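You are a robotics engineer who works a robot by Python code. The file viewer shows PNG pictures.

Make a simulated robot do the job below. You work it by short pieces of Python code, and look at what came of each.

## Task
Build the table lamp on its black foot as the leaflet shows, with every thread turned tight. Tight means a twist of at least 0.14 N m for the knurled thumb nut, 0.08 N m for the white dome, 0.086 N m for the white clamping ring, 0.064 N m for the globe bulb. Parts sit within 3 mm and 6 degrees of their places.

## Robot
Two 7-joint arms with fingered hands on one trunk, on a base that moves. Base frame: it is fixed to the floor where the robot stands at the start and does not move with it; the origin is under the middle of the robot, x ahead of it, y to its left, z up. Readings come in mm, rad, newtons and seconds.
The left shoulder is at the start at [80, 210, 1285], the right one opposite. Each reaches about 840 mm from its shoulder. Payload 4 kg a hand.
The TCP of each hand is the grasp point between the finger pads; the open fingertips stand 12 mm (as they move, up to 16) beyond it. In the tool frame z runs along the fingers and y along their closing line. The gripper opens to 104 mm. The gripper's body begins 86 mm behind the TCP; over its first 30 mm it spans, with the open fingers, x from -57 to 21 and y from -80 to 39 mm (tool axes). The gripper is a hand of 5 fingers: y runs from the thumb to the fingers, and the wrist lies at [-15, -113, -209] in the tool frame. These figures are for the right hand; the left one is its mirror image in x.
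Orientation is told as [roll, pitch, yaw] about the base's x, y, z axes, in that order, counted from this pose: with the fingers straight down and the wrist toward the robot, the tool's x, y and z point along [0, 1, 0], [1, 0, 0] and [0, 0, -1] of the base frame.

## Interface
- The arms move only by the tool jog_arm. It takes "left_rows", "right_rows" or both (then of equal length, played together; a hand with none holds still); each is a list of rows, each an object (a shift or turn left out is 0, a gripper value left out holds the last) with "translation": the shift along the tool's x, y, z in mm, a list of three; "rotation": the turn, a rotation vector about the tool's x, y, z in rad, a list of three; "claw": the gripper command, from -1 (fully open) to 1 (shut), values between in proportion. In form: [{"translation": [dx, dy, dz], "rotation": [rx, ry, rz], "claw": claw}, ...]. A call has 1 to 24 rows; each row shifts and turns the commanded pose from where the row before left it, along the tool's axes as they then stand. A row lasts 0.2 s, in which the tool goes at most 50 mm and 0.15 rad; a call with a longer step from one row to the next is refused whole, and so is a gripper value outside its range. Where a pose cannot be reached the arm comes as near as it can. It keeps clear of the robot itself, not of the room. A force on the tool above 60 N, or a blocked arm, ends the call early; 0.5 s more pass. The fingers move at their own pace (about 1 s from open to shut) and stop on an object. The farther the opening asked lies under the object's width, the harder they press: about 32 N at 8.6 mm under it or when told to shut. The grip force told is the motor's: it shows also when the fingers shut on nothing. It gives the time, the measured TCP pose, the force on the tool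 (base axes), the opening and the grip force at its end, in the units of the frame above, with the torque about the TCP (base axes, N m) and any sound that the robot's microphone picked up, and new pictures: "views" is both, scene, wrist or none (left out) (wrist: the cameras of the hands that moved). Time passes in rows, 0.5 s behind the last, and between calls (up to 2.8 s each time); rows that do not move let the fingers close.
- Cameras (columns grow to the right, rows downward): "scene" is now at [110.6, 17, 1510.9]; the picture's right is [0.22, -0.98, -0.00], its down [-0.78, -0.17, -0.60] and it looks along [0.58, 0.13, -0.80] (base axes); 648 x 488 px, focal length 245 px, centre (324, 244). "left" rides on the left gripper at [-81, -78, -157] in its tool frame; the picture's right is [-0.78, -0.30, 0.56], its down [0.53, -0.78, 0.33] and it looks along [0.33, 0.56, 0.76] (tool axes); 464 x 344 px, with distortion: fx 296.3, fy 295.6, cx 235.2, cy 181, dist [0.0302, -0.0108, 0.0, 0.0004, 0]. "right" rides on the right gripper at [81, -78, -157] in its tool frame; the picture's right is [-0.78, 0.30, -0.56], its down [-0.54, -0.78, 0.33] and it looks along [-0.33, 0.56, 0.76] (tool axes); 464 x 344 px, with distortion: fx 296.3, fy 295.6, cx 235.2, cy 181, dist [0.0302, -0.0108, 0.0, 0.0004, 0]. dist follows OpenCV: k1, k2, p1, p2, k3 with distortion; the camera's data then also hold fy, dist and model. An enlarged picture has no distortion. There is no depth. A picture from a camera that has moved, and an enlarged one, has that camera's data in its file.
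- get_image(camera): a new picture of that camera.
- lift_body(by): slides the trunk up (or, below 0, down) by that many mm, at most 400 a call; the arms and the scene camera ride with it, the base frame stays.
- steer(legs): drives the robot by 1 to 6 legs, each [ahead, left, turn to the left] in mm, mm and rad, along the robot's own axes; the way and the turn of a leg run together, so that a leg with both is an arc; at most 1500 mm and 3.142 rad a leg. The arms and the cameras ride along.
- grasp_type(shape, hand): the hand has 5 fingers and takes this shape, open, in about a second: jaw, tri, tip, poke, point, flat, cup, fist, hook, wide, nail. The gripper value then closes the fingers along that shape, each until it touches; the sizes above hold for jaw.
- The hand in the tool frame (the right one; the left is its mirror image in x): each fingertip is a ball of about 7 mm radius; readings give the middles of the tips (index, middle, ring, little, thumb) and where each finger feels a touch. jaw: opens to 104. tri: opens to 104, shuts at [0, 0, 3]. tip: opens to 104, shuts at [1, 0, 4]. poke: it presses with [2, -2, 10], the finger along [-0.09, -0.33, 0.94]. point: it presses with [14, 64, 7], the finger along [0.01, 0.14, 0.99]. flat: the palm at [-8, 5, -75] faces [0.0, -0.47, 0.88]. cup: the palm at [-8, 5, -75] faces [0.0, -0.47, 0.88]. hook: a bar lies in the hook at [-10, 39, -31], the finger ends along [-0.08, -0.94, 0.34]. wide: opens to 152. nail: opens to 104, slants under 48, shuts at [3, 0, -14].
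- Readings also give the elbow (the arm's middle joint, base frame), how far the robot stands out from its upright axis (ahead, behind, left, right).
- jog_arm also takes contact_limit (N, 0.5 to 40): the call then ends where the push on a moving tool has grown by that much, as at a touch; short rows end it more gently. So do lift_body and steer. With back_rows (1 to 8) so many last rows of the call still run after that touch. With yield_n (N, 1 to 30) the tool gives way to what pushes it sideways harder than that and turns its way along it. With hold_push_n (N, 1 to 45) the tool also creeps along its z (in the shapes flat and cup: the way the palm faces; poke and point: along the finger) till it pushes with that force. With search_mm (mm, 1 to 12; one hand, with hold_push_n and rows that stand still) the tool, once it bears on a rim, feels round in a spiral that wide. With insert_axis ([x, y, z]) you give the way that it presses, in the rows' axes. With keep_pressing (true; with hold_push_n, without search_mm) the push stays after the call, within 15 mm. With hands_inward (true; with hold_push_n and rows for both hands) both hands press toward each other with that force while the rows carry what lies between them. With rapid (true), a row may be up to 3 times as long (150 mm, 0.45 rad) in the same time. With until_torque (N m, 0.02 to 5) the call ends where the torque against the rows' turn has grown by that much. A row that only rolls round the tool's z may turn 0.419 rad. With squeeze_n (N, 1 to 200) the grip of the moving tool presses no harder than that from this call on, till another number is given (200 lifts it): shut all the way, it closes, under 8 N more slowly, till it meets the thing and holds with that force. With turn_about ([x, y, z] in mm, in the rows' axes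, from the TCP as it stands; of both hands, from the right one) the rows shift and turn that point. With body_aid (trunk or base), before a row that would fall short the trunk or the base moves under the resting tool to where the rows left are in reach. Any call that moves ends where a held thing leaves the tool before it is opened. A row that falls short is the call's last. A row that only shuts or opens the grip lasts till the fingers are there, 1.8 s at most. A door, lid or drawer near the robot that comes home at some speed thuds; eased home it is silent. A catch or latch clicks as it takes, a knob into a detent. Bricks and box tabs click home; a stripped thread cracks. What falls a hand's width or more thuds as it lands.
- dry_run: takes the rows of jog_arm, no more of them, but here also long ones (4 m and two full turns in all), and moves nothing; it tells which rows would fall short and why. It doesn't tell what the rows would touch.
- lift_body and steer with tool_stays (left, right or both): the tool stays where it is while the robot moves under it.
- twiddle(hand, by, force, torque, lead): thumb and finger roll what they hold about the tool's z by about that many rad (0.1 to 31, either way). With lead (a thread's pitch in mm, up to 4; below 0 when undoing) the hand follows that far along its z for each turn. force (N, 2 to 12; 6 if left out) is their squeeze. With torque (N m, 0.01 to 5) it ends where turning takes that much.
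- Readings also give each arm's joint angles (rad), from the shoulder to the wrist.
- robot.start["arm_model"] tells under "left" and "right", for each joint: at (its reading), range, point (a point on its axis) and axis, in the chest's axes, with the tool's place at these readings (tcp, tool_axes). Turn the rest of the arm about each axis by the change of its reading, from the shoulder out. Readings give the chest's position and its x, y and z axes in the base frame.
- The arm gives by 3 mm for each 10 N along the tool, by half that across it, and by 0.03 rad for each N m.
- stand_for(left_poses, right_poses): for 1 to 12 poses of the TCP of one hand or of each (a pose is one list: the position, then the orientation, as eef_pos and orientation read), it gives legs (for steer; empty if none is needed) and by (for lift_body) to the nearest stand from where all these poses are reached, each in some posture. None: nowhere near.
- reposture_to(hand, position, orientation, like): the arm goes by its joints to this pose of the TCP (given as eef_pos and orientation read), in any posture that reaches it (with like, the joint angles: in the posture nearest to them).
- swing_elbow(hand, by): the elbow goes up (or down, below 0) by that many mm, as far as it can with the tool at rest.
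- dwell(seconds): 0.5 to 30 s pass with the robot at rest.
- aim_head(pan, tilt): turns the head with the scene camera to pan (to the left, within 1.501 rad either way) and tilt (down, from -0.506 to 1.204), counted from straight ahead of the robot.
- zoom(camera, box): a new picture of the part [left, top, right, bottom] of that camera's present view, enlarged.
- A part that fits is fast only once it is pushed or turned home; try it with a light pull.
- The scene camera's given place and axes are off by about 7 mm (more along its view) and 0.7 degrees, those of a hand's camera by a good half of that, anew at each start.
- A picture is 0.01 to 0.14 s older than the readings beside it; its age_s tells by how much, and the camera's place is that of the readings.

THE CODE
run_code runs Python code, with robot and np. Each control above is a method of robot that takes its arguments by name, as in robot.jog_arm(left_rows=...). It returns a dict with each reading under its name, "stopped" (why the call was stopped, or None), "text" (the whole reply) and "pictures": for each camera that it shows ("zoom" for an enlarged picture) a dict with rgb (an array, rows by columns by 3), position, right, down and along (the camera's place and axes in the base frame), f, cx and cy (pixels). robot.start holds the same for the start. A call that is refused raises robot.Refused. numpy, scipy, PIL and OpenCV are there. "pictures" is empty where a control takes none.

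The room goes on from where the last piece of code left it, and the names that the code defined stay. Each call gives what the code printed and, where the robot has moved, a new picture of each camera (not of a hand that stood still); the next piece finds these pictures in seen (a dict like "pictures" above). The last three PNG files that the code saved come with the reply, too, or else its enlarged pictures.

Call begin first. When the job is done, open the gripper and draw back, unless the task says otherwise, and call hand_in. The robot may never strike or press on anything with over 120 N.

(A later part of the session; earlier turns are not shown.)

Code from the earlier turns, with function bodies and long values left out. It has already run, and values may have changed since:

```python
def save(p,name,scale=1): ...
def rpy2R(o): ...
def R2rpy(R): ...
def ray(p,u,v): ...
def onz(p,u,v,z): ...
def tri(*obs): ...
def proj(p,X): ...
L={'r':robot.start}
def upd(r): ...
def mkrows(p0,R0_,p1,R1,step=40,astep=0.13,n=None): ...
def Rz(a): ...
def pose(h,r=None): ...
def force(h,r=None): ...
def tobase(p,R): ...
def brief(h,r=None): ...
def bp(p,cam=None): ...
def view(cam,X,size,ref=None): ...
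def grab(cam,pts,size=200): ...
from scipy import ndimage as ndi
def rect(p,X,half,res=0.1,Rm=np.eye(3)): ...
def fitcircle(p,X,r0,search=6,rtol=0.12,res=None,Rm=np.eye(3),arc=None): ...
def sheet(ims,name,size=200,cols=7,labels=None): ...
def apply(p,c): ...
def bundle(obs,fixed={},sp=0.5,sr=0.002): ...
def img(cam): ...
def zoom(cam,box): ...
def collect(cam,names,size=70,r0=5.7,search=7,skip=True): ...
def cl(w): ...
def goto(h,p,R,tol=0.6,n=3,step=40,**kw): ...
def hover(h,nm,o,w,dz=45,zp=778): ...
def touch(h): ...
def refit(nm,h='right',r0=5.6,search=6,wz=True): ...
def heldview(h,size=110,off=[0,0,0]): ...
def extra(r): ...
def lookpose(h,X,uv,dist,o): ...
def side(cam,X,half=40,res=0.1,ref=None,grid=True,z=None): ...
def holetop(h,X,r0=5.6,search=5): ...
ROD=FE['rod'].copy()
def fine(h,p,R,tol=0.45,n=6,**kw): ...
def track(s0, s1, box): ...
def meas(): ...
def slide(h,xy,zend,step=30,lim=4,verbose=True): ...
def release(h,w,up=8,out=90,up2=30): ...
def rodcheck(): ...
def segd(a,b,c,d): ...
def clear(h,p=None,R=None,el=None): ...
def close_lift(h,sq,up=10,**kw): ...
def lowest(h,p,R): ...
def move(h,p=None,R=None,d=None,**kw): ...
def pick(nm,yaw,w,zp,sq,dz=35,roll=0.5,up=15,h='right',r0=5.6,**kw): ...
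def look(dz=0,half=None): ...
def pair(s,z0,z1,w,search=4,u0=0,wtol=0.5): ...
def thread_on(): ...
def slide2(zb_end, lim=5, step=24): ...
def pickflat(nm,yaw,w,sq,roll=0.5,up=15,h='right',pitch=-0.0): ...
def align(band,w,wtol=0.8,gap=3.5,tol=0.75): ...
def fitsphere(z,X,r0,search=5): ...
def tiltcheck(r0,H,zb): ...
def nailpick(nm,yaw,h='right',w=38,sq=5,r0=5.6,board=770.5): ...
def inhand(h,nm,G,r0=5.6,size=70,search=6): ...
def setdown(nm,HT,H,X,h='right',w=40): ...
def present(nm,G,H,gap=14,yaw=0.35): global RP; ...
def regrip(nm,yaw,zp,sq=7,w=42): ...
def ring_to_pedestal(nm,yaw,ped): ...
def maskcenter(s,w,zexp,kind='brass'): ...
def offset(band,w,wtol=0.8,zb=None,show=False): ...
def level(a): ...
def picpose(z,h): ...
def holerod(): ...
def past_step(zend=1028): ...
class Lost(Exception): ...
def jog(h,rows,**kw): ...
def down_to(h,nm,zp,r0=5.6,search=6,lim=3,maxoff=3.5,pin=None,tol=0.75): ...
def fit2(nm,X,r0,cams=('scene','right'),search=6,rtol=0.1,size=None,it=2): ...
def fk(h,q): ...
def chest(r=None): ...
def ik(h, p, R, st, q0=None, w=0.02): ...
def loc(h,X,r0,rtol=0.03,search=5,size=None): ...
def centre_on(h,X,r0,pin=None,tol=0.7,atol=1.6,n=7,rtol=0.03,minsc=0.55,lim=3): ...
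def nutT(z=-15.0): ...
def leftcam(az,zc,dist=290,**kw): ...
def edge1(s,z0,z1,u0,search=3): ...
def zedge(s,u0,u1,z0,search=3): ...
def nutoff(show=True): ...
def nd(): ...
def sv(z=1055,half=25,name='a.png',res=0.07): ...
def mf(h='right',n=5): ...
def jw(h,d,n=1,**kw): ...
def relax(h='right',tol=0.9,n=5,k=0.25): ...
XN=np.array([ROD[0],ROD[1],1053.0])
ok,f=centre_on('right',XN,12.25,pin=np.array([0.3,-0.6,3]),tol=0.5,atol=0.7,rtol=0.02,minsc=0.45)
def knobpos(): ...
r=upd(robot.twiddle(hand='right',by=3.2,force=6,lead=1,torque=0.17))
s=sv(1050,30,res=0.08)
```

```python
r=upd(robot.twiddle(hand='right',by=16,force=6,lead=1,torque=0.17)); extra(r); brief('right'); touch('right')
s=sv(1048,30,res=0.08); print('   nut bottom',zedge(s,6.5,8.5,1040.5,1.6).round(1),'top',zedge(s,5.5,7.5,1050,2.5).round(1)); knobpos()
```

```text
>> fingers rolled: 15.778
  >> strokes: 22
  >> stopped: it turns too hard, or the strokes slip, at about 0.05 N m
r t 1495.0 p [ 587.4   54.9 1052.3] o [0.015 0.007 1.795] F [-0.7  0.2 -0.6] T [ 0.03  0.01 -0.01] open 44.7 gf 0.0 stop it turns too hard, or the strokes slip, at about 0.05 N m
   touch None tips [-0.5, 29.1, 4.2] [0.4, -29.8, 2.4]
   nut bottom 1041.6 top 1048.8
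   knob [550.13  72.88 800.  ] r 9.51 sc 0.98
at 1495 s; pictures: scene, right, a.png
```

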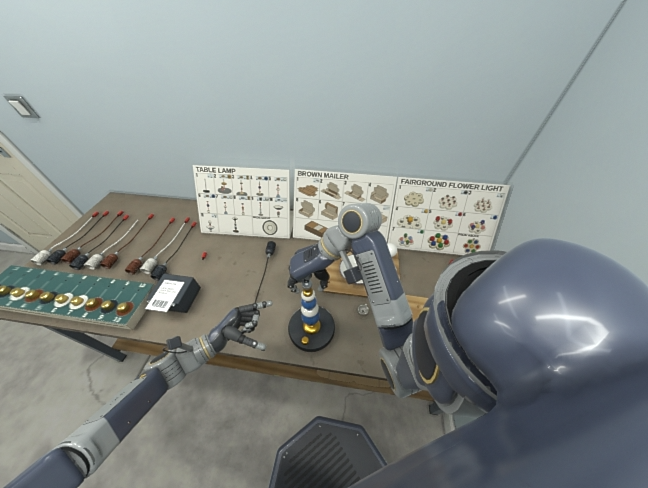

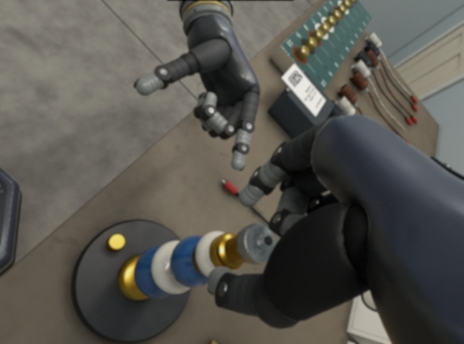

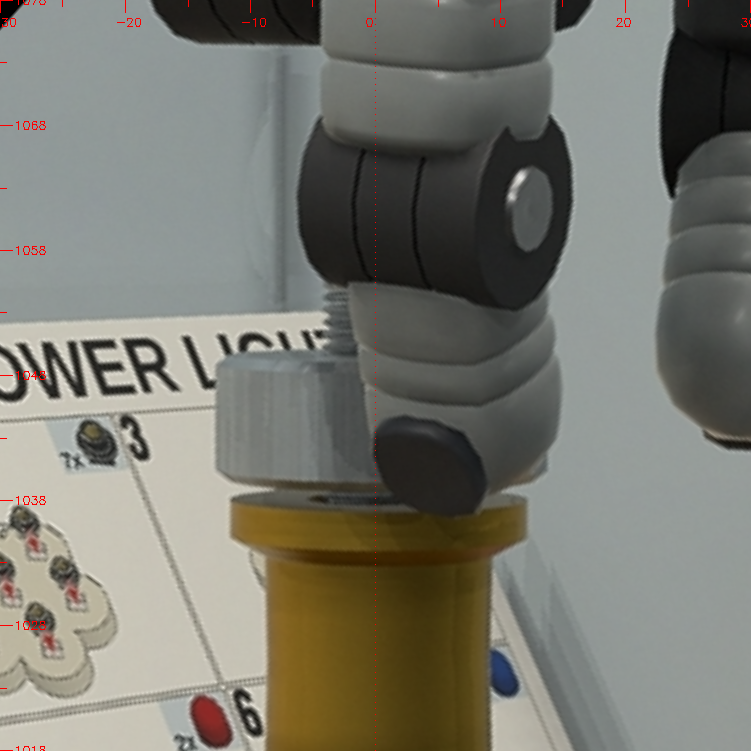

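```python
print(r['text'][-700:])
jog('right',[{'claw':cl(60)}])
move('right',p=[605.4,61.8,1051],R=[0,0,1.4],step=3,contact_limit=3)
jog('right',[{'claw':cl(36)}])
XN=np.array([ROD[0],ROD[1],1049.6])
ok,f=centre_on('right',XN,12.25,pin=np.array([0.3,-0.6,3]),tol=0.6,atol=0.9,rtol=0.02,minsc=0.45); print(ok); brief('right')
s=sv(1046,30,res=0.07); knobpos(); rodcheck()
```

```text
0.02, 0.02, -0.01]
right_opening: 44.7
right_gripper_force: 0.0
right_shape: tip
right_fingertips: [[-0.5, 29.1, 4.2], [-7.6, -4.4, -47.3], [-25.0, -7.2, -56.1], [-36.4, -8.2, -61.9], [0.4, -29.8, 2.4]]
right_joint angles: [0.735, 0.284, -0.456, 1.957, 0.805, -1.913, -0.934]
right_elbow: [464.8, 23.2, 1071.6]
trunk travel left (down, up): [-737.0, 103.0]
robot x, y, heading: [174.4, 11.4, 1.174]
stands out: [499.0, 270.0, 395.0, 355.0]
chest position: [176.5, 13.8, 1362.2]
chest axes: [[0.3876, 0.9218, -0.0023], [-0.9218, 0.3876, 0.0002], [0.0011, 0.002, 1.0]]
head pan, tilt: [-0.602, 0.852]
fingers rolled: 15.778
strokes: 22
stopped: it turns too hard, or the strokes slip, at about 0.05 N m
r t 1497.6 p [ 607.1   61.5 1051.1] o [-0.003 -0.003  1.402] F [0.3 0.1 0. ] T [ 0.02 -0.04 -0.02] open 59.0 gf 0.1 stop None
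   tool-frame off [ 2.4 -0.2 -2.6] r 12.19 sc 0.78
   tool-frame off [ 0.5 -0.3 -3.2] r 12.22 sc 0.83
True
r t 1499.7 p [ 604.4   62.5 1050.4] o [-0.003 -0.003  1.402] F [ 0.5 -0.2  0. ] T [ 0.    0.01 -0.02] open 38.2 gf 0.1 stop None
   knob [550.1   72.82 800.  ] r 9.51 sc 0.98
rod top (scene) [-0.47  0.03  0.  ] 0.93
at 1500 s; pictures: scene, right, a.png
```

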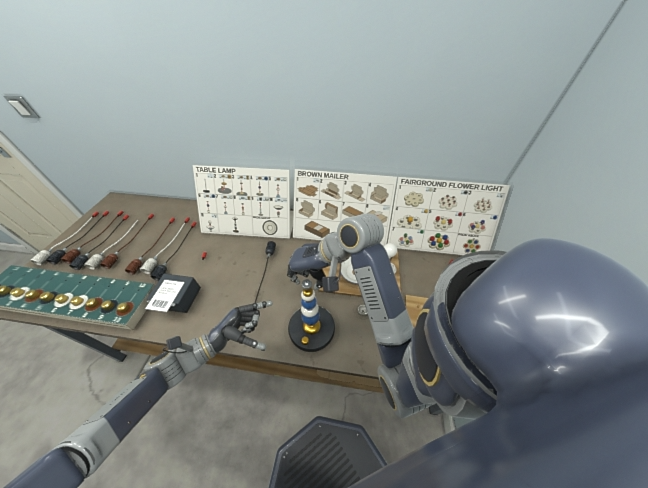

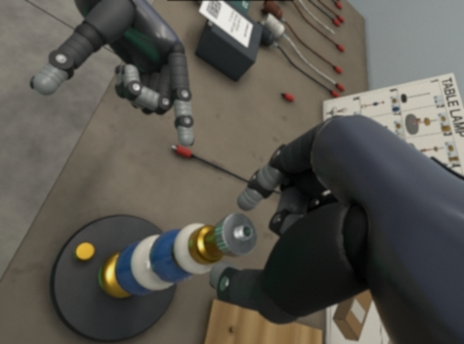

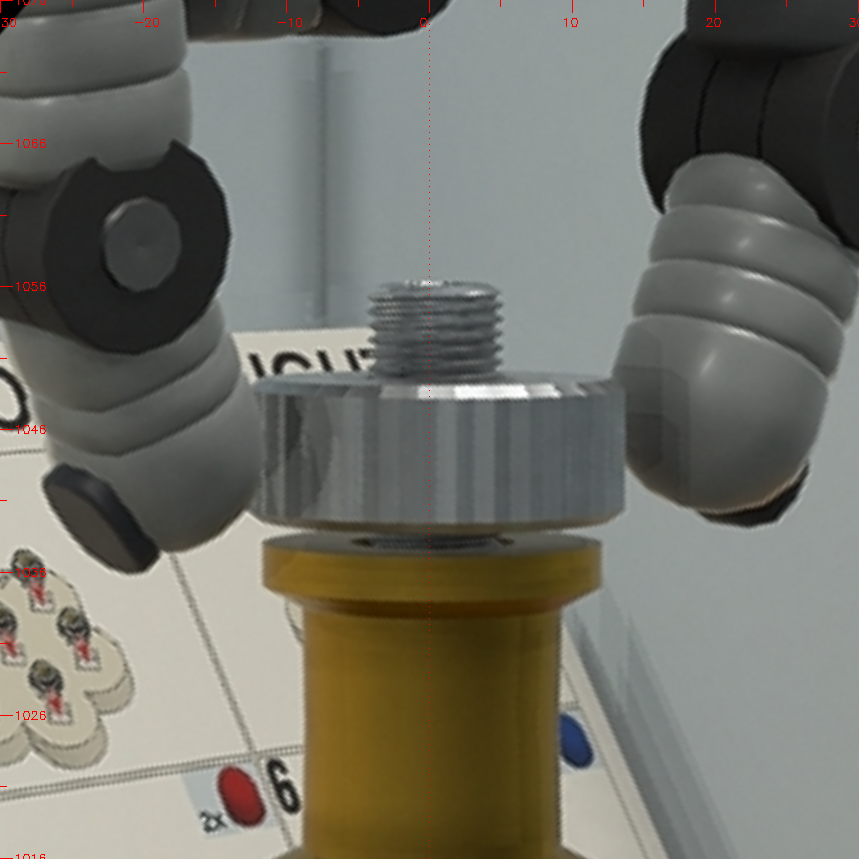

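```python
def ft(h='right',n=6,pr=True):
    Fs=[];Ts=[]
    for i in range(n):
        r=jog(h,[{}]); F,T=force(h); Fs.append(F); Ts.append(T)
    F=np.mean(Fs,0);T=np.mean(Ts,0)
    if pr: print('   F',F.round(1),'Tz %.3f'%T[2],'yaw %.3f'%R2rpy(pose(h)[1])[2],'open',r[h+'_opening'],'gf',r[h+'_gripper_force'],'touch',[t for t in (r.get(h+'_touch') or []) if t])
    return F,T
jog('right',[{'translation':[0,0,2.0]}]); F0,T0=ft()
jog('right',[{'claw':1}],squeeze_n=12); ft(); relax(); ft()
for i in range(4):
    r=jog('right',[{'rotation':[0,0,0.05]}]*3,turn_about=[0.3,-0.8,3],until_torque=0.2); F,T=ft()
    if r['stopped']: print(r['stopped']); break
    if np.hypot(*F[:2])>1.5: relax()
s=sv(1046,30,res=0.07)
```

```text
F [-0.2  0.2  0.4] Tz 0.002 yaw 1.402 open 38.2 gf 0.0 touch []
   F [-0.5  1.2  0.1] Tz 0.028 yaw 1.402 open 21.8 gf 12.1 touch [[0.4, 13.3, 3.8], [-1.1, -12.6, 3.4]]
   mean F [-0.48  0.91 -0.01] p [ 604.6   63.5 1048.2]
   mean F [ 1.05  1.86 -0.08] p [ 604.6   62.2 1048.4]
   mean F [ 0.22  1.66 -0.28] p [ 604.6   62.2 1048.4]
   mean F [-0.01  0.72 -0.16] p [ 604.7   62.6 1048.4]
   F [ 0.  -0.9  0.3] Tz -0.033 yaw 1.402 open 21.7 gf 12.5 touch [[0.0, 12.4, 4.4], [-1.2, -13.3, 3.8]]
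   F [-2.7  0.4  0.2] Tz 0.078 yaw 1.255 open 20.6 gf 12.3 touch [[-1.0, 12.9, 4.4], [-1.4, -12.6, 3.0]]
   mean F [-2.51  0.58  0.  ] p [ 605.2   62.4 1048.7]
   mean F [-1.02  0.86  0.09] p [ 605.1   62.3 1048.7]
   mean F [ 2.01 -0.7  -0.19] p [ 604.4   62.6 1048.7]
   mean F [ 2.2  -0.81 -0.26] p [ 604.4   62.6 1048.7]
   mean F [ 0.89 -1.64  0.12] p [ 605.    62.7 1048.6]
   F [-0.2  0.8  0.2] Tz 0.150 yaw 1.111 open 20.9 gf 11.3 touch [[-0.3, 13.1, 4.8], [0.7, -13.3, 1.8]]
   F [ 2.6 -1.  -0. ] Tz 0.138 yaw 0.958 open 20.3 gf 11.6 touch [[0.3, 13.2, 3.8], [1.0, -12.8, 2.6]]
   mean F [ 2.55 -0.74  0.46] p [ 605.3   60.7 1049. ]
   mean F [ 2.09 -0.48  0.06] p [ 605.4   60.6 1049. ]
   mean F [ 2.82 -0.56  0.03] p [ 605.4   60.6 1049. ]
   mean F [ 2.42 -0.67  0.02] p [ 605.4   60.6 1049. ]
   mean F [ 1.79 -0.13  0.08] p [ 608.6   61.2 1048.6]
   F [ 2.1 -3.4  0.4] Tz 0.098 yaw 0.807 open 20.8 gf 12.8 touch [[1.4, 13.7, 4.1], [0.8, -12.0, 2.2]]
   mean F [ 2.37 -3.04  0.14] p [ 608.2   59.4 1048.6]
   mean F [ 2.3  -3.09  0.32] p [ 608.2   59.4 1048.6]
   mean F [ 0.44 -2.71  0.17] p [ 609.3   59.2 1049. ]
   mean F [ 0.48 -1.96 -0.19] p [ 609.5   59.2 1049.1]
   mean F [ 0.47 -2.12  0.15] p [ 609.5   59.2 1049.1]
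at 1547 s; pictures: scene, right, a.png
```

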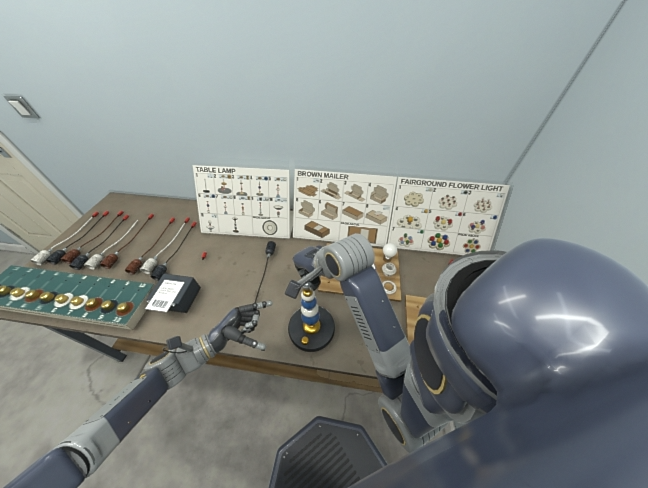

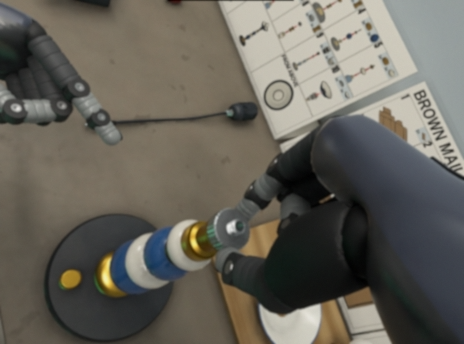

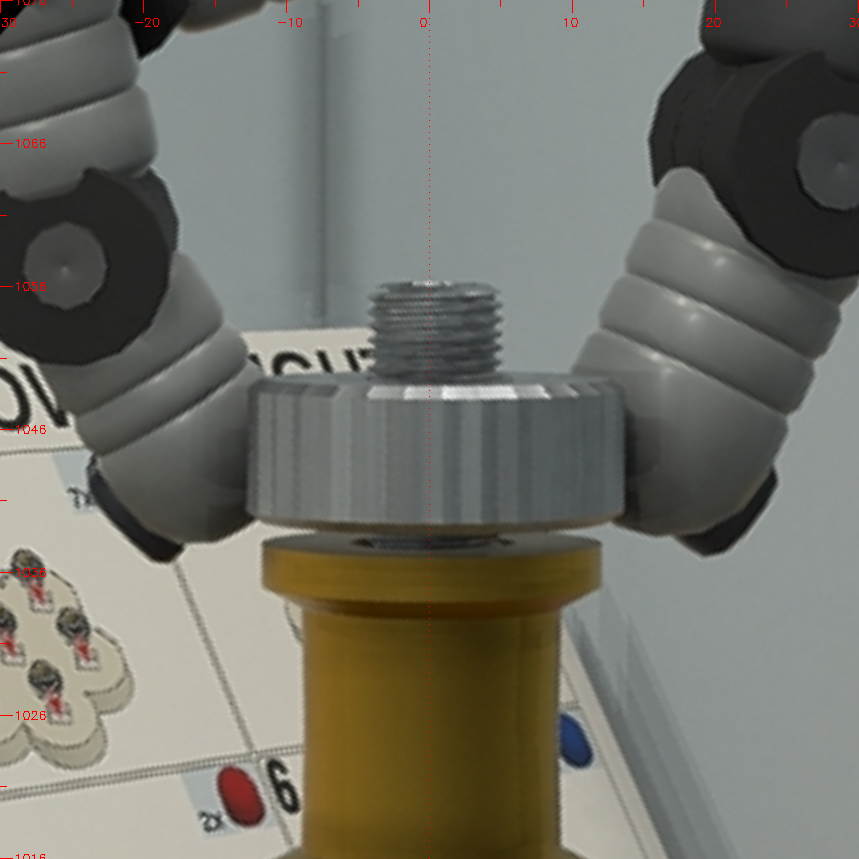

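```python
jog('right',[{'claw':cl(60)}])
move('right',p=[605.2,61.5,1049],R=[0,0,1.4],step=3,contact_limit=3)
upd(robot.grasp_type(shape='tri',hand='right')); jog('right',[{'claw':cl(36)}]); print(L['r']['right_fingertips'])
ok,f=centre_on('right',XN,12.25,pin=np.array([0.0,0.2,3]),tol=0.6,atol=0.7,rtol=0.02,minsc=0.4); print(ok); brief('right')
s=sv(1046,32,res=0.08); knobpos(); save(view('right',XN,90),'b.png',1.5)
```

```text
r t 1550.6 p [ 606.2   62.6 1048.6] o [0.002 0.005 1.401] F [ 0.  -0.1  0.3] T [0.02 0.   0.01] open 63.0 gf 0.1 stop None
[[8.7, 25.0, 4.1], [-9.3, 24.8, 3.9], [-25.3, -6.8, -55.0], [-35.5, -8.2, -61.4], [0.2, -26.3, 2.6]]
   tool-frame off [ 1.3 -1.  -4. ] r 12.25 sc 0.84
   tool-frame off [ 0.8 -0.7 -5.4] r 12.19 sc 0.89
   tool-frame off [ 0.4 -0.3 -5.3] r 12.14 sc 0.88
True
r t 1554.3 p [ 603.2   60.4 1049.2] o [0.    0.006 1.4  ] F [ 0.3  0.1 -0.6] T [ 0.01 -0.02  0.03] open 37.2 gf 0.1 stop None
   knob [549.92  73.04 800.  ] r 9.40 sc 0.98
at 1554 s; pictures: scene, right, a.png, b.png
```

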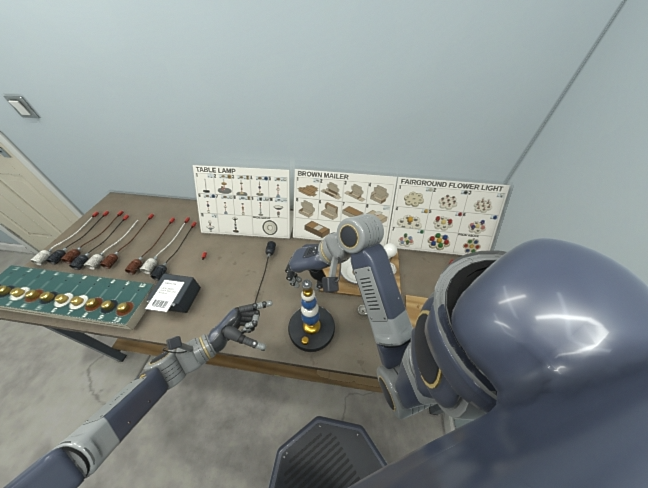

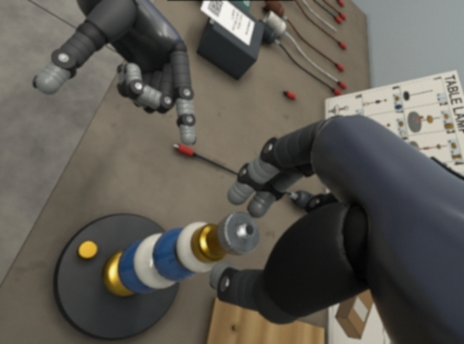

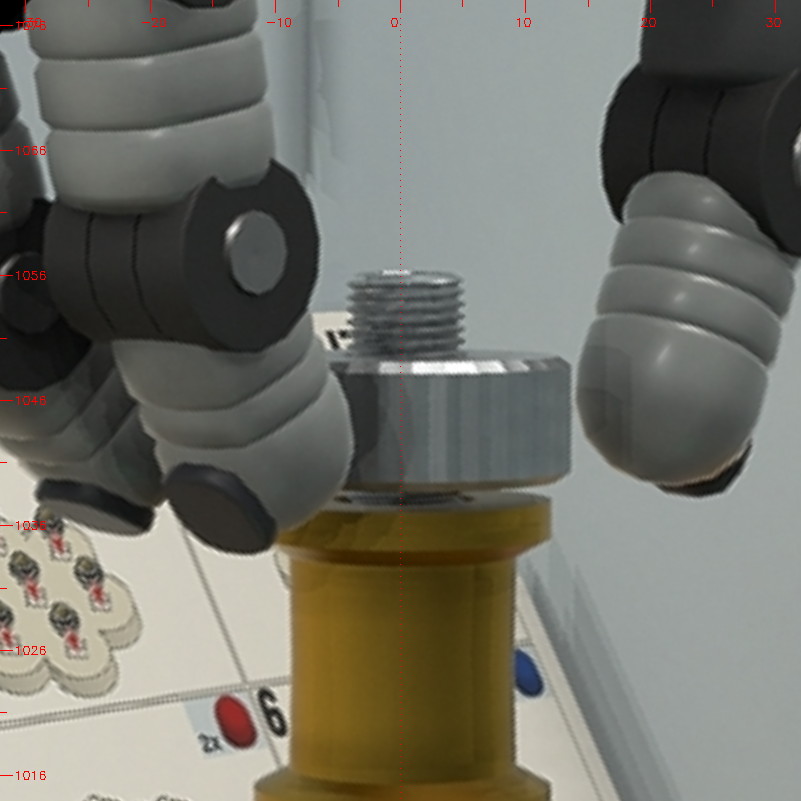

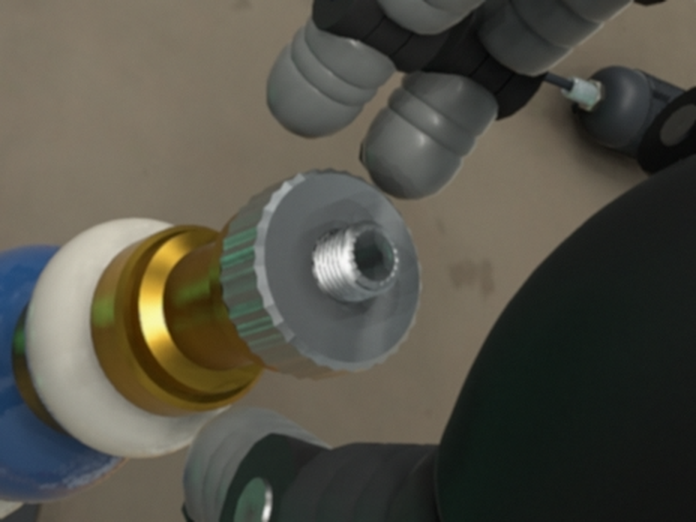

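```python
jog('right',[{'translation':[0,0,-1.0]}])
jog('right',[{'claw':1}],squeeze_n=20); F,T=ft()
def tighten(target,step=0.06,n=12,h='right',about=[0,0,3],fmax=4.5,ns=6):
    log=[]
    for i in range(n):
        r=jog(h,[{'rotation':[0,0,step/2]}]*2,turn_about=about); F,T=ft(h,ns); log.append(T[2])
        if T[2]>=target or np.hypot(*F[:2])>fmax: break
    return log
if np.hypot(*F[:2])<3.5: log=tighten(0.21)
s=sv(1046,30,res=0.07); knobpos()
```

```text
F [0.1 0.4 0.3] Tz 0.005 yaw 1.400 open 20.2 gf 13.9 touch [[5.7, 11.5, 3.3], [-5.9, 13.6, 3.9], [-0.1, -12.3, 1.9]]
   F [-0.6  1.4 -0.3] Tz 0.027 yaw 1.341 open 20.3 gf 14.1 touch [[5.7, 12.3, 3.4], [-6.2, 12.2, 3.4], [-1.0, -11.1, 1.9]]
   F [-0.5  2.   0.4] Tz 0.088 yaw 1.284 open 19.3 gf 20.1 touch [[6.8, 12.2, 3.2], [-7.5, 13.1, 4.2], [-1.3, -11.4, 1.8]]
   F [-0.8  1.3  0.1] Tz 0.142 yaw 1.229 open 18.3 gf 19.6 touch [[7.7, 10.7, 4.5], [-8.2, 12.5, 4.1], [-0.4, -11.4, 2.4]]
   F [-1.9  4.2  0.1] Tz 0.048 yaw 1.161 open 18.4 gf 20.2 touch [[6.0, 11.2, 3.7], [-6.5, 13.9, 4.2], [0.8, -11.4, 1.7]]
   knob [550.04  72.96 800.  ] r 9.50 sc 0.98
at 1569 s; pictures: scene, right, a.png
```

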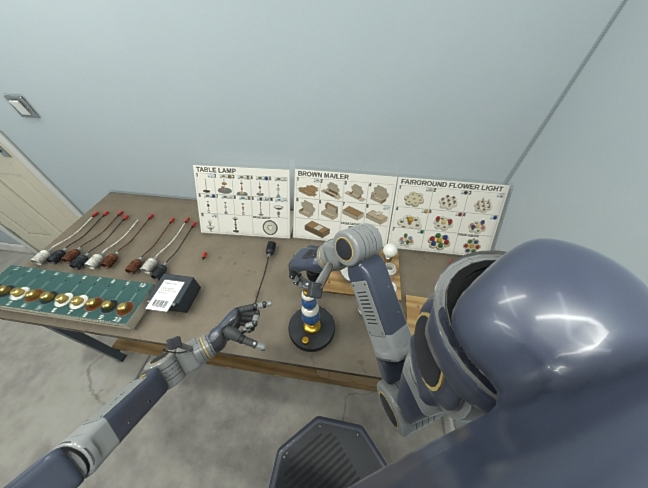

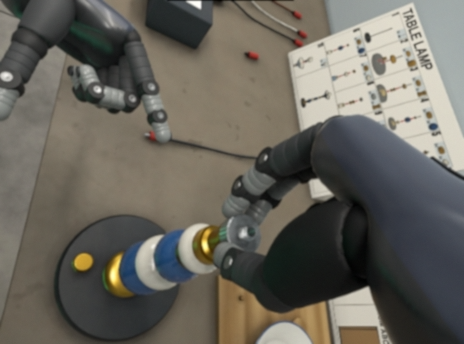

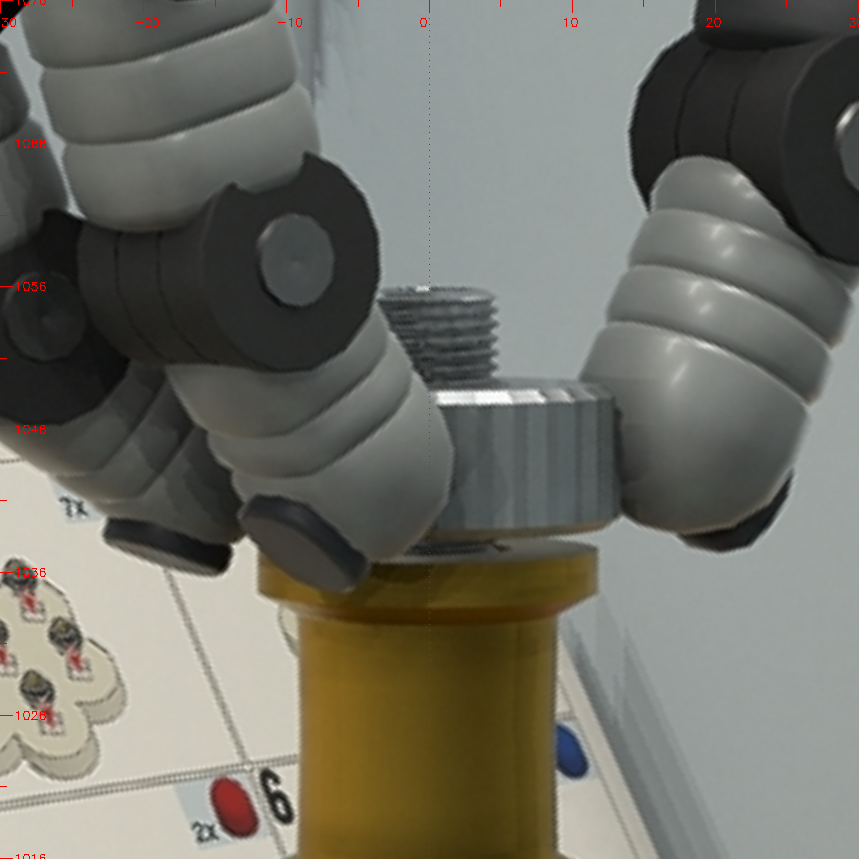

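```python
print(L['r']['text'][-420:])
relax(tol=1.3,n=3,k=0.15); ft()
def knurl():
    s=side('left',[ROD[0],ROD[1],1046],18,res=0.04,grid=False); n,res=s['n'],s['res']
    uc=edge1(s,1034.9,1036.5,12.3,1.5)[0]-11.85
    g=s['raw'][int(n-(1047-1046)/res):int(n-(1042-1046)/res)].astype(float).mean((0,2)); dg=np.abs(ndi.gaussian_filter1d(g,2.0,order=1))
    th=np.arange(0.15,0.95,0.004); a=np.interp(n+(uc+13.2*np.sin(th)*(1+0.045*np.cos(th)))/res,np.arange(len(g)),dg)
    from scipy.signal import find_peaks
    pk,_=find_peaks(a,prominence=0.12); print('   knurl edges',th[pk].round(3),'uc %.2f'%uc); return s['raw'][n-130:n+130,n-150:]
ims=[knurl()]
for i in range(4):
    jog('right',[{'rotation':[0,0,0.025]}]*2,turn_about=[0,0,3]); F,T=ft(n=8); ims.append(knurl())
    if np.hypot(*F[:2])>2.5: relax(tol=1.5,n=2,k=0.15); F,T=ft(n=8)
    if T[2]>0.21: break
save(np.vstack(ims),'a.png')
```

```text
28, 2.135, 0.4, -1.662, -0.464]
right_elbow: [413.1, 3.5, 1061.6]
right joints allow a turn about the tool's z of: [1.396, -3.491]
trunk travel left (down, up): [-737.0, 103.0]
robot x, y, heading: [174.4, 11.4, 1.174]
stands out: [500.0, 270.0, 396.0, 309.0]
chest position: [176.7, 14.9, 1361.8]
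chest axes: [[0.3876, 0.9218, -0.0025], [-0.9218, 0.3876, -0.0008], [0.0003, 0.0027, 1.0]]
head pan, tilt: [-0.602, 0.852]
   mean F [-2.16  4.37 -0.09] p [ 601.9   63.4 1050.7]
   mean F [-2.99  3.8   0.03] p [ 600.8   63.  1049.4]
   mean F [-3.2   3.11 -0.06] p [ 600.6   63.1 1049.4]
   F [-3.6  1.2  0.4] Tz -0.070 yaw 1.158 open 19.1 gf 19.7 touch [[4.1, 9.2, 3.4], [-8.0, 14.0, 4.2], [-1.1, -11.2, 2.4]]
   knurl edges [0.246 0.282 0.33  0.406 0.446 0.47  0.526 0.646 0.698 0.778 0.846 0.886] uc 0.03
   F [-5.   0.3  0.2] Tz -0.050 yaw 1.112 open 17.7 gf 19.7 touch [[4.2, 9.1, 3.2], [-8.6, 13.3, 4.7], [-1.8, -11.4, 2.0]]
   knurl edges [0.194 0.234 0.266 0.334 0.414 0.446 0.526 0.646 0.694 0.778 0.846 0.914] uc -0.00
   mean F [-4.89  0.71  0.08] p [ 600.    63.8 1049.1]
   mean F [-2.74  2.35 -0.09] p [ 599.9   63.7 1049. ]
   F [-1.   3.2  0.1] Tz -0.017 yaw 1.111 open 19.1 gf 19.9 touch [[3.8, 9.7, 3.0], [-8.9, 13.8, 4.0], [-2.4, -10.8, 1.9]]
   F [-0.4  3.   0. ] Tz 0.017 yaw 1.061 open 18.7 gf 20.1 touch [[5.2, 10.6, 4.1], [-5.7, 14.6, 2.9], [-0.3, -11.6, 1.7]]
   knurl edges [0.174 0.21  0.246 0.29  0.338 0.446 0.494 0.526 0.646 0.726 0.782 0.85  0.918] uc 0.03
   mean F [1.15 3.41 0.21] p [ 599.9   63.  1049.9]
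   mean F [1.9  0.73 0.26] p [ 599.6   63.3 1050. ]
   F [-2.1  0.8  1. ] Tz 0.109 yaw 1.068 open 19.3 gf 20.0 touch [[3.8, 9.7, 2.4], [-9.0, 15.3, 2.7], [-0.2, -11.4, 1.5]]
   F [-4.7 -0.6  1. ] Tz 0.099 yaw 1.017 open 19.0 gf 19.9 touch [[5.4, 9.0, 2.4], [-8.4, 14.4, 3.1], [-2.7, -10.8, 1.9]]
   knurl edges [0.218 0.242 0.286 0.33  0.442 0.526 0.642 0.718 0.846 0.91 ] uc 0.54
   mean F [-4.7  -0.22  1.38] p [ 600.4   64.6 1048.2]
   mean F [-3.51  1.24  0.01] p [ 600.1   64.4 1048.3]
   F [-2.1  2.6  0.1] Tz 0.059 yaw 1.014 open 19.4 gf 20.2 touch [[4.1, 10.0, 3.2], [-9.6, 14.8, 3.1], [-1.4, -10.8, 1.7]]
   F [-2.5  2.9 -0. ] Tz 0.006 yaw 0.969 open 18.2 gf 20.8 touch [[4.0, 8.9, 3.4], [-8.8, 15.6, 3.5], [-3.3, -10.8, 1.8]]
   knurl edges [0.174 0.218 0.246 0.298 0.334 0.386 0.446 0.526 0.646 0.722 0.85  0.914] uc 0.51
   mean F [-2.68  3.1  -0.41] p [ 599.    64.7 1049.1]
   mean F [-1.6   3.66 -0.16] p [ 598.7   64.5 1049.2]
   F [-1.6  3.1 -0.3] Tz -0.019 yaw 0.964 open 18.6 gf 20.1 touch [[5.0, 9.2, 2.9], [-8.3, 15.0, 3.3], [-2.1, -9.5, 2.0]]
at 1611 s; pictures: scene, right, a.png
```

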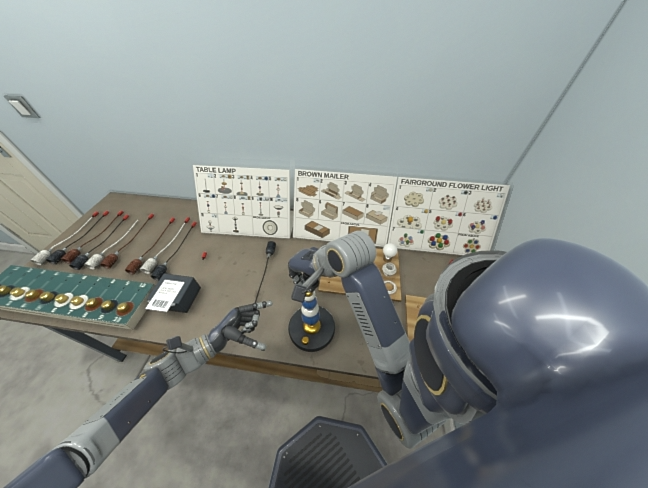

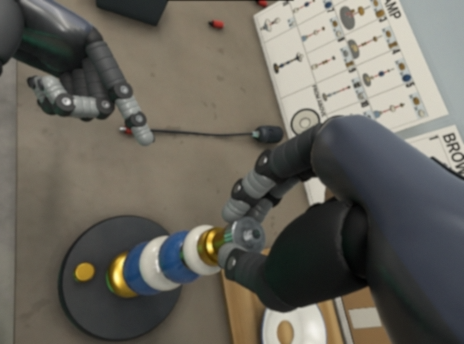

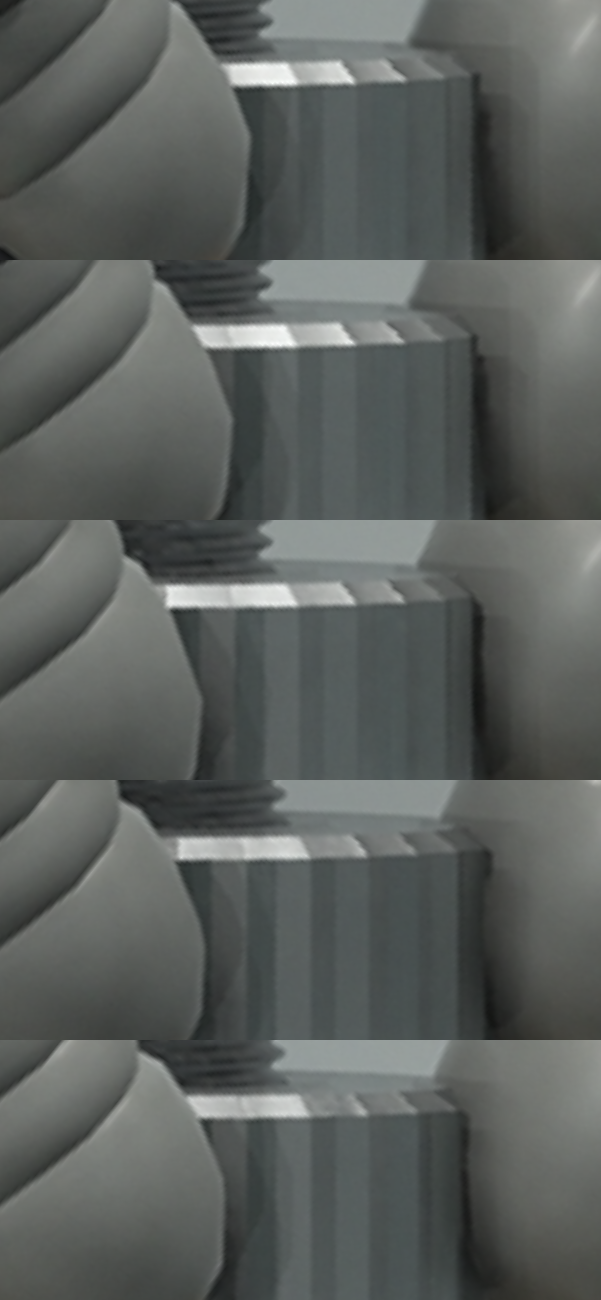

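```python
jog('right',[{'claw':cl(56)}])
move('right',p=[604.5,61,1050],R=[0,0,1.3],step=3,contact_limit=3); jog('right',[{'claw':cl(36)}])
ok,f=centre_on('right',XN,12.25,pin=np.array([0.0,0.2,3]),tol=0.6,atol=0.7,rtol=0.02,minsc=0.4); print(ok); brief('right')
ims=[knurl()]
jog('right',[{'claw':1}],squeeze_n=32); jog('right',[{}]*5); F,T=ft(n=4); ims.append(knurl())
r=jog('right',[{'rotation':[0,0,0.03]}]*18,turn_about=[0,0,3],until_torque=0.2); brief('right'); F,T=ft(n=4); ims.append(knurl())
save(np.vstack(ims),'a.png'); knobpos()
```

```text
r t 1613.9 p [ 606.    61.3 1049.2] o [0.    0.001 1.298] F [-0.5 -0.8 -1. ] T [ 0.03 -0.03  0.02] open 58.6 gf 0.1 stop None
   tool-frame off [ 0.9 -0.8 -4.4] r 12.18 sc 0.80
   tool-frame off [-1.1 -0.6 -3.9] r 12.22 sc 0.85
   tool-frame off [ 0.3  0.2 -4.4] r 12.24 sc 0.83
True
r t 1616.4 p [ 604.4   61.8 1049.7] o [0.    0.001 1.296] F [-0.1  0.2 -0.9] T [-0.01 -0.02 -0.01] open 35.0 gf 0.1 stop None
   knurl edges [0.19  0.222 0.246 0.29  0.314 0.338 0.446 0.494 0.53  0.646 0.674 0.71  0.782 0.842 0.878 0.918] uc 0.57
r t 1620.1 p [ 597.4   66.5 1051.7] o [ 0.002 -0.004  1.31 ] F [-4.8  5.2 -0.2] T [0.   0.03 0.08] open 1.2 gf 31.9 stop stopped in row 1 (right hand): the held thing left the tool; the commanded pose is now the measured one
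Traceback (most recent call last):
  File "code154", line 5, in <module>
    jog('right',[{'claw':1}],squeeze_n=32); jog('right',[{}]*5); F,T=ft(n=4); ims.append(knurl())
                                                                     ~~^^^^^
  File "code150", line 4, in ft
    r=jog(h,[{}]); F,T=force(h); Fs.append(F); Ts.append(T)
  File "code107", line 5, in jog
    if r['stopped'] and 'left the tool' in r['stopped']: brief(h); raise Lost(r['stopped'])
                                                                   ^^^^^^^^^^^^^^^^^^^^^^^^
Lost: stopped in row 1 (right hand): the held thing left the tool; the commanded pose is now the measured one
at 1620 s; pictures: scene, right, 2710_zoom.png, 2713_zoom.png, 2715_zoom.png
```

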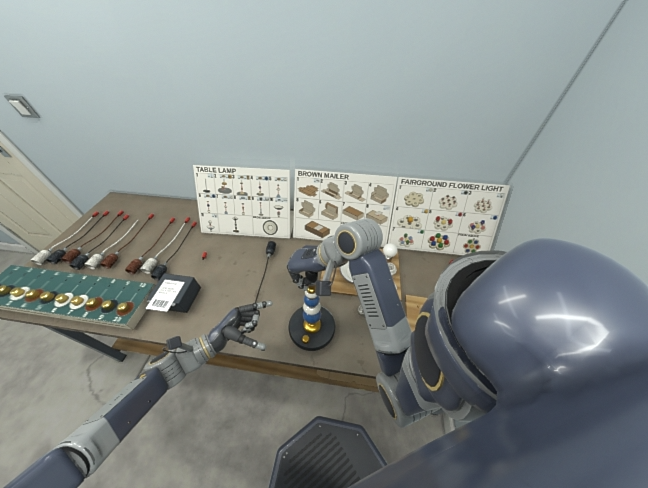

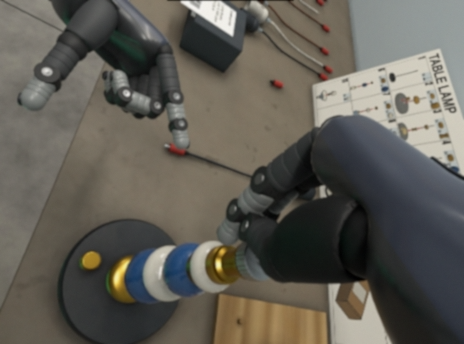

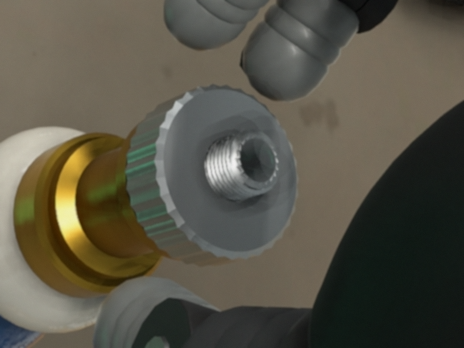

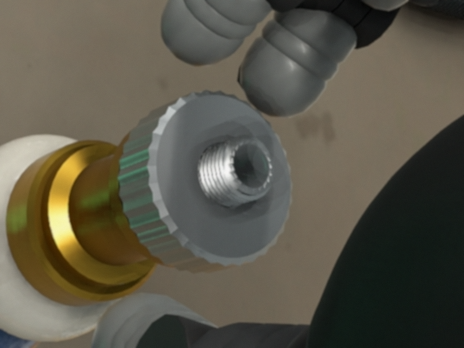

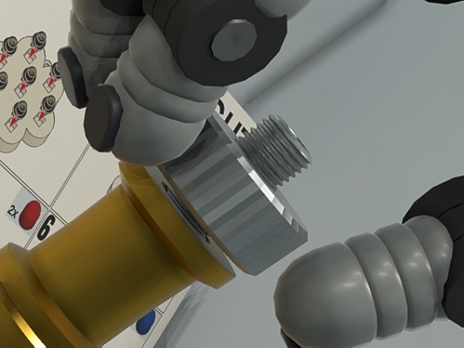

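```python
s=side('left',[ROD[0],ROD[1],1046],40,res=0.1); a=s['im']; touch('right'); print(L['r']['right_fingertips'])
for i in range(10):
    F=mf(n=3)
    if np.hypot(*F[:2])<0.8: break
    d=F[:2]/np.hypot(*F[:2]); jw('right',[d[0]*3,d[1]*3,0],n=4)
s=side('left',[ROD[0],ROD[1],1046],40,res=0.1); save(np.hstack([a,s['im']]),'a.png'); knobpos(); brief('right')
```

```text
touch [None, [-9.4, 4.7, 3.2], None, None, None] tips [7.1, -1.2, 0.5] [-0.9, 5.9, -2.2]
[[7.1, -1.2, 0.5], [-10.6, 7.0, 1.5], [-25.5, -7.2, -58.5], [-36.0, -8.2, -63.2], [-0.9, 5.9, -2.2]]
   mean F [-4.61  5.04 -0.77] p [ 597.7   66.1 1050.3]
   mean F [-4.35  5.31 -0.25] p [ 597.4   67.7 1050. ]
   mean F [-4.03  5.16 -1.66] p [ 596.3   69.  1051.5]
   mean F [-3.04  5.59 -3.22] p [ 592.8   73.2 1048.5]
   mean F [-3.65  4.47 -4.54] p [ 590.6   74.8 1049. ]
   mean F [-3.13  4.28 -4.48] p [ 590.8   76.7 1048.2]
   mean F [-0.93  2.64 -3.96] p [ 590.2   78.8 1047.9]
   mean F [-0.06 -0.36 -7.84] p [ 591.    78.4 1048.6]
   knob [552.42  75.05 800.  ] r 9.46 sc 0.98
r t 1634.1 p [ 591.    78.4 1048.6] o [0.004 0.    1.304] F [ 0.6 -0.8 -7.3] T [0.02 0.12 0.03] open 0.0 gf 31.8 stop None
at 1634 s; pictures: scene, right, a.png
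```

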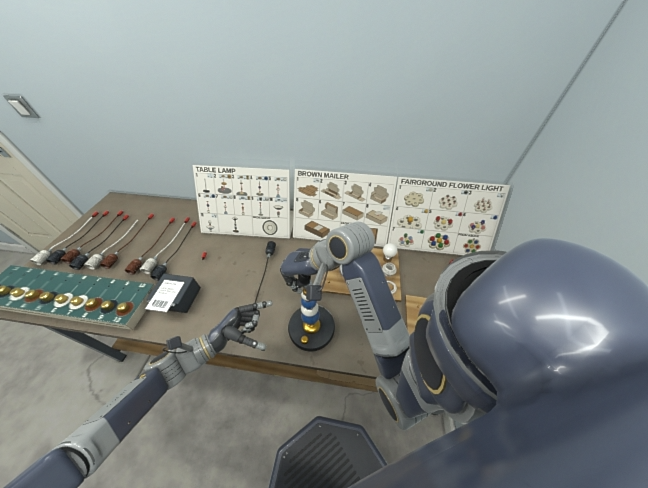

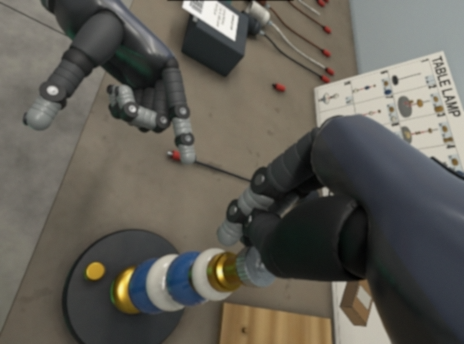

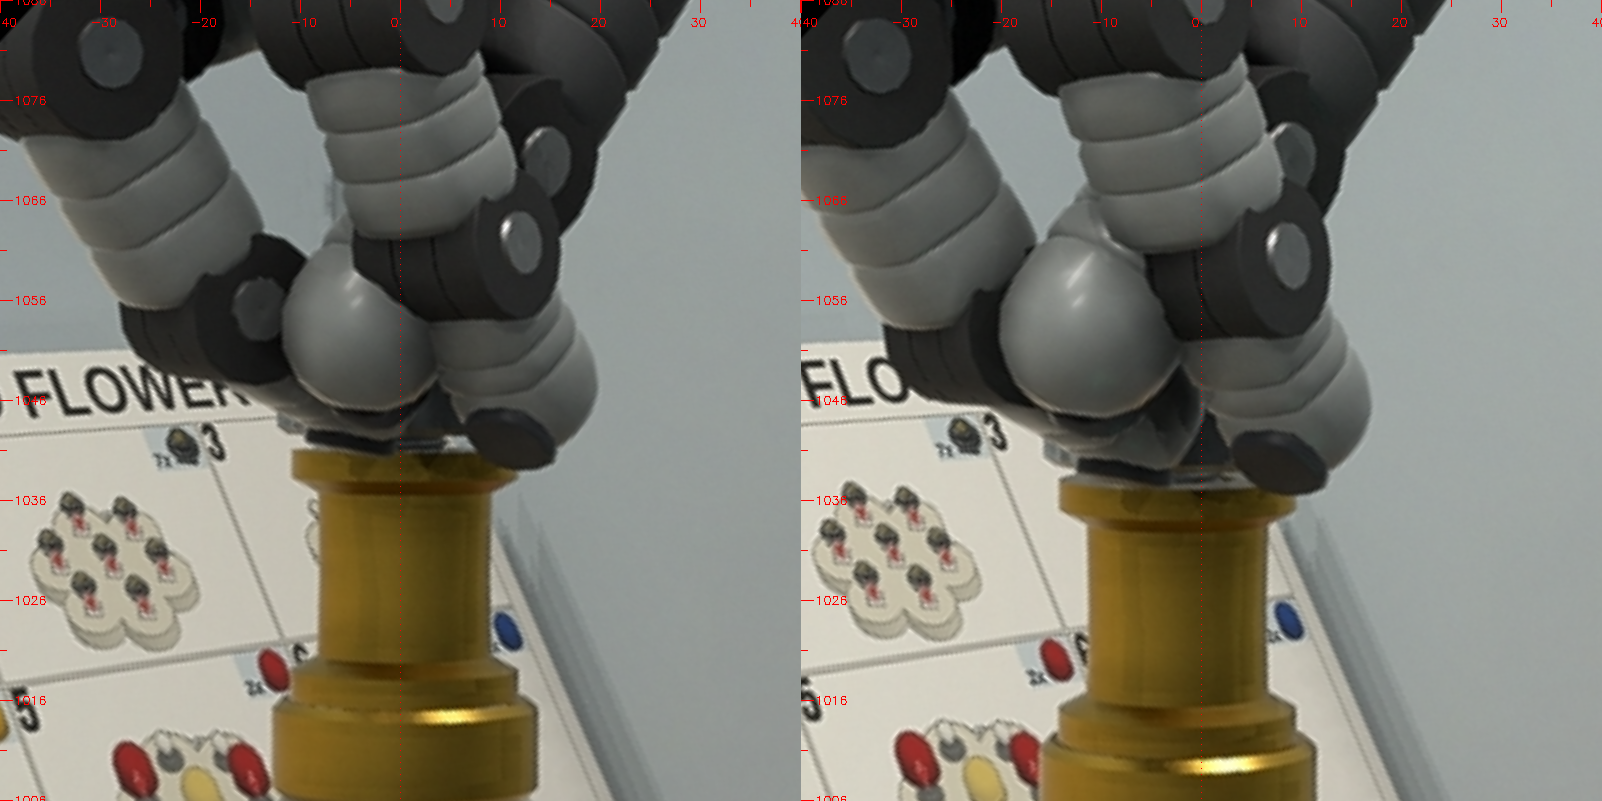

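```python
for i in range(5):
    jw('right',[-0.2,0.3,-0.9]); F=mf(n=3)
    if F[2]>-1.5: break
touch('right')
for i in range(4):
    jw('right',[-1.2,1.8,0],n=3,contact_limit=3); F=mf(n=3); touch('right')
    if np.linalg.norm(F)>4: break
s=side('left',[ROD[0],ROD[1],1046],40,res=0.1); save(s['im'],'a.png'); knobpos(); brief('right'); save(view('right',XN,100),'b.png',1.5)
```

```text
mean F [ 1.43  0.4  -4.51] p [ 590.6   80.1 1047.3]
   mean F [ 0.33  0.49 -1.2 ] p [ 589.1   80.9 1049.3]
   touch None tips [6.6, -4.1, 0.2] [1.4, 15.2, -7.2]
   mean F [-1.06  3.27 -0.31] p [ 585.9   85.1 1050. ]
   touch [None, [-11.7, 1.0, 0.0], None, None, None] tips [7.1, -5.0, 0.3] [0.0, 17.6, -7.9]
   mean F [-1.82  1.68 -1.41] p [ 586.8   85.9 1048.6]
   touch [None, [-12.1, 0.4, -0.5], None, None, None] tips [6.0, -5.9, 0.1] [-0.7, 18.0, -9.1]
   mean F [-0.04 -0.11  0.09] p [ 585.2   86.5 1048.1]
   touch None tips [5.4, -6.8, -1.4] [0.1, 18.9, -9.7]
   mean F [-0.26  0.11 -0.06] p [ 584.4   88.4 1050.1]
   touch None tips [5.4, -6.8, -1.4] [0.1, 18.9, -9.7]
   knob [552.43  75.12 800.  ] r 9.51 sc 0.98
r t 1643.9 p [ 584.4   88.4 1050.1] o [ 0.002 -0.003  1.303] F [-0.3 -0.1  0.5] T [ 0.04  0.   -0.02] open 0.0 gf 31.9 stop None
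at 1644 s; pictures: scene, right, a.png, b.png
```

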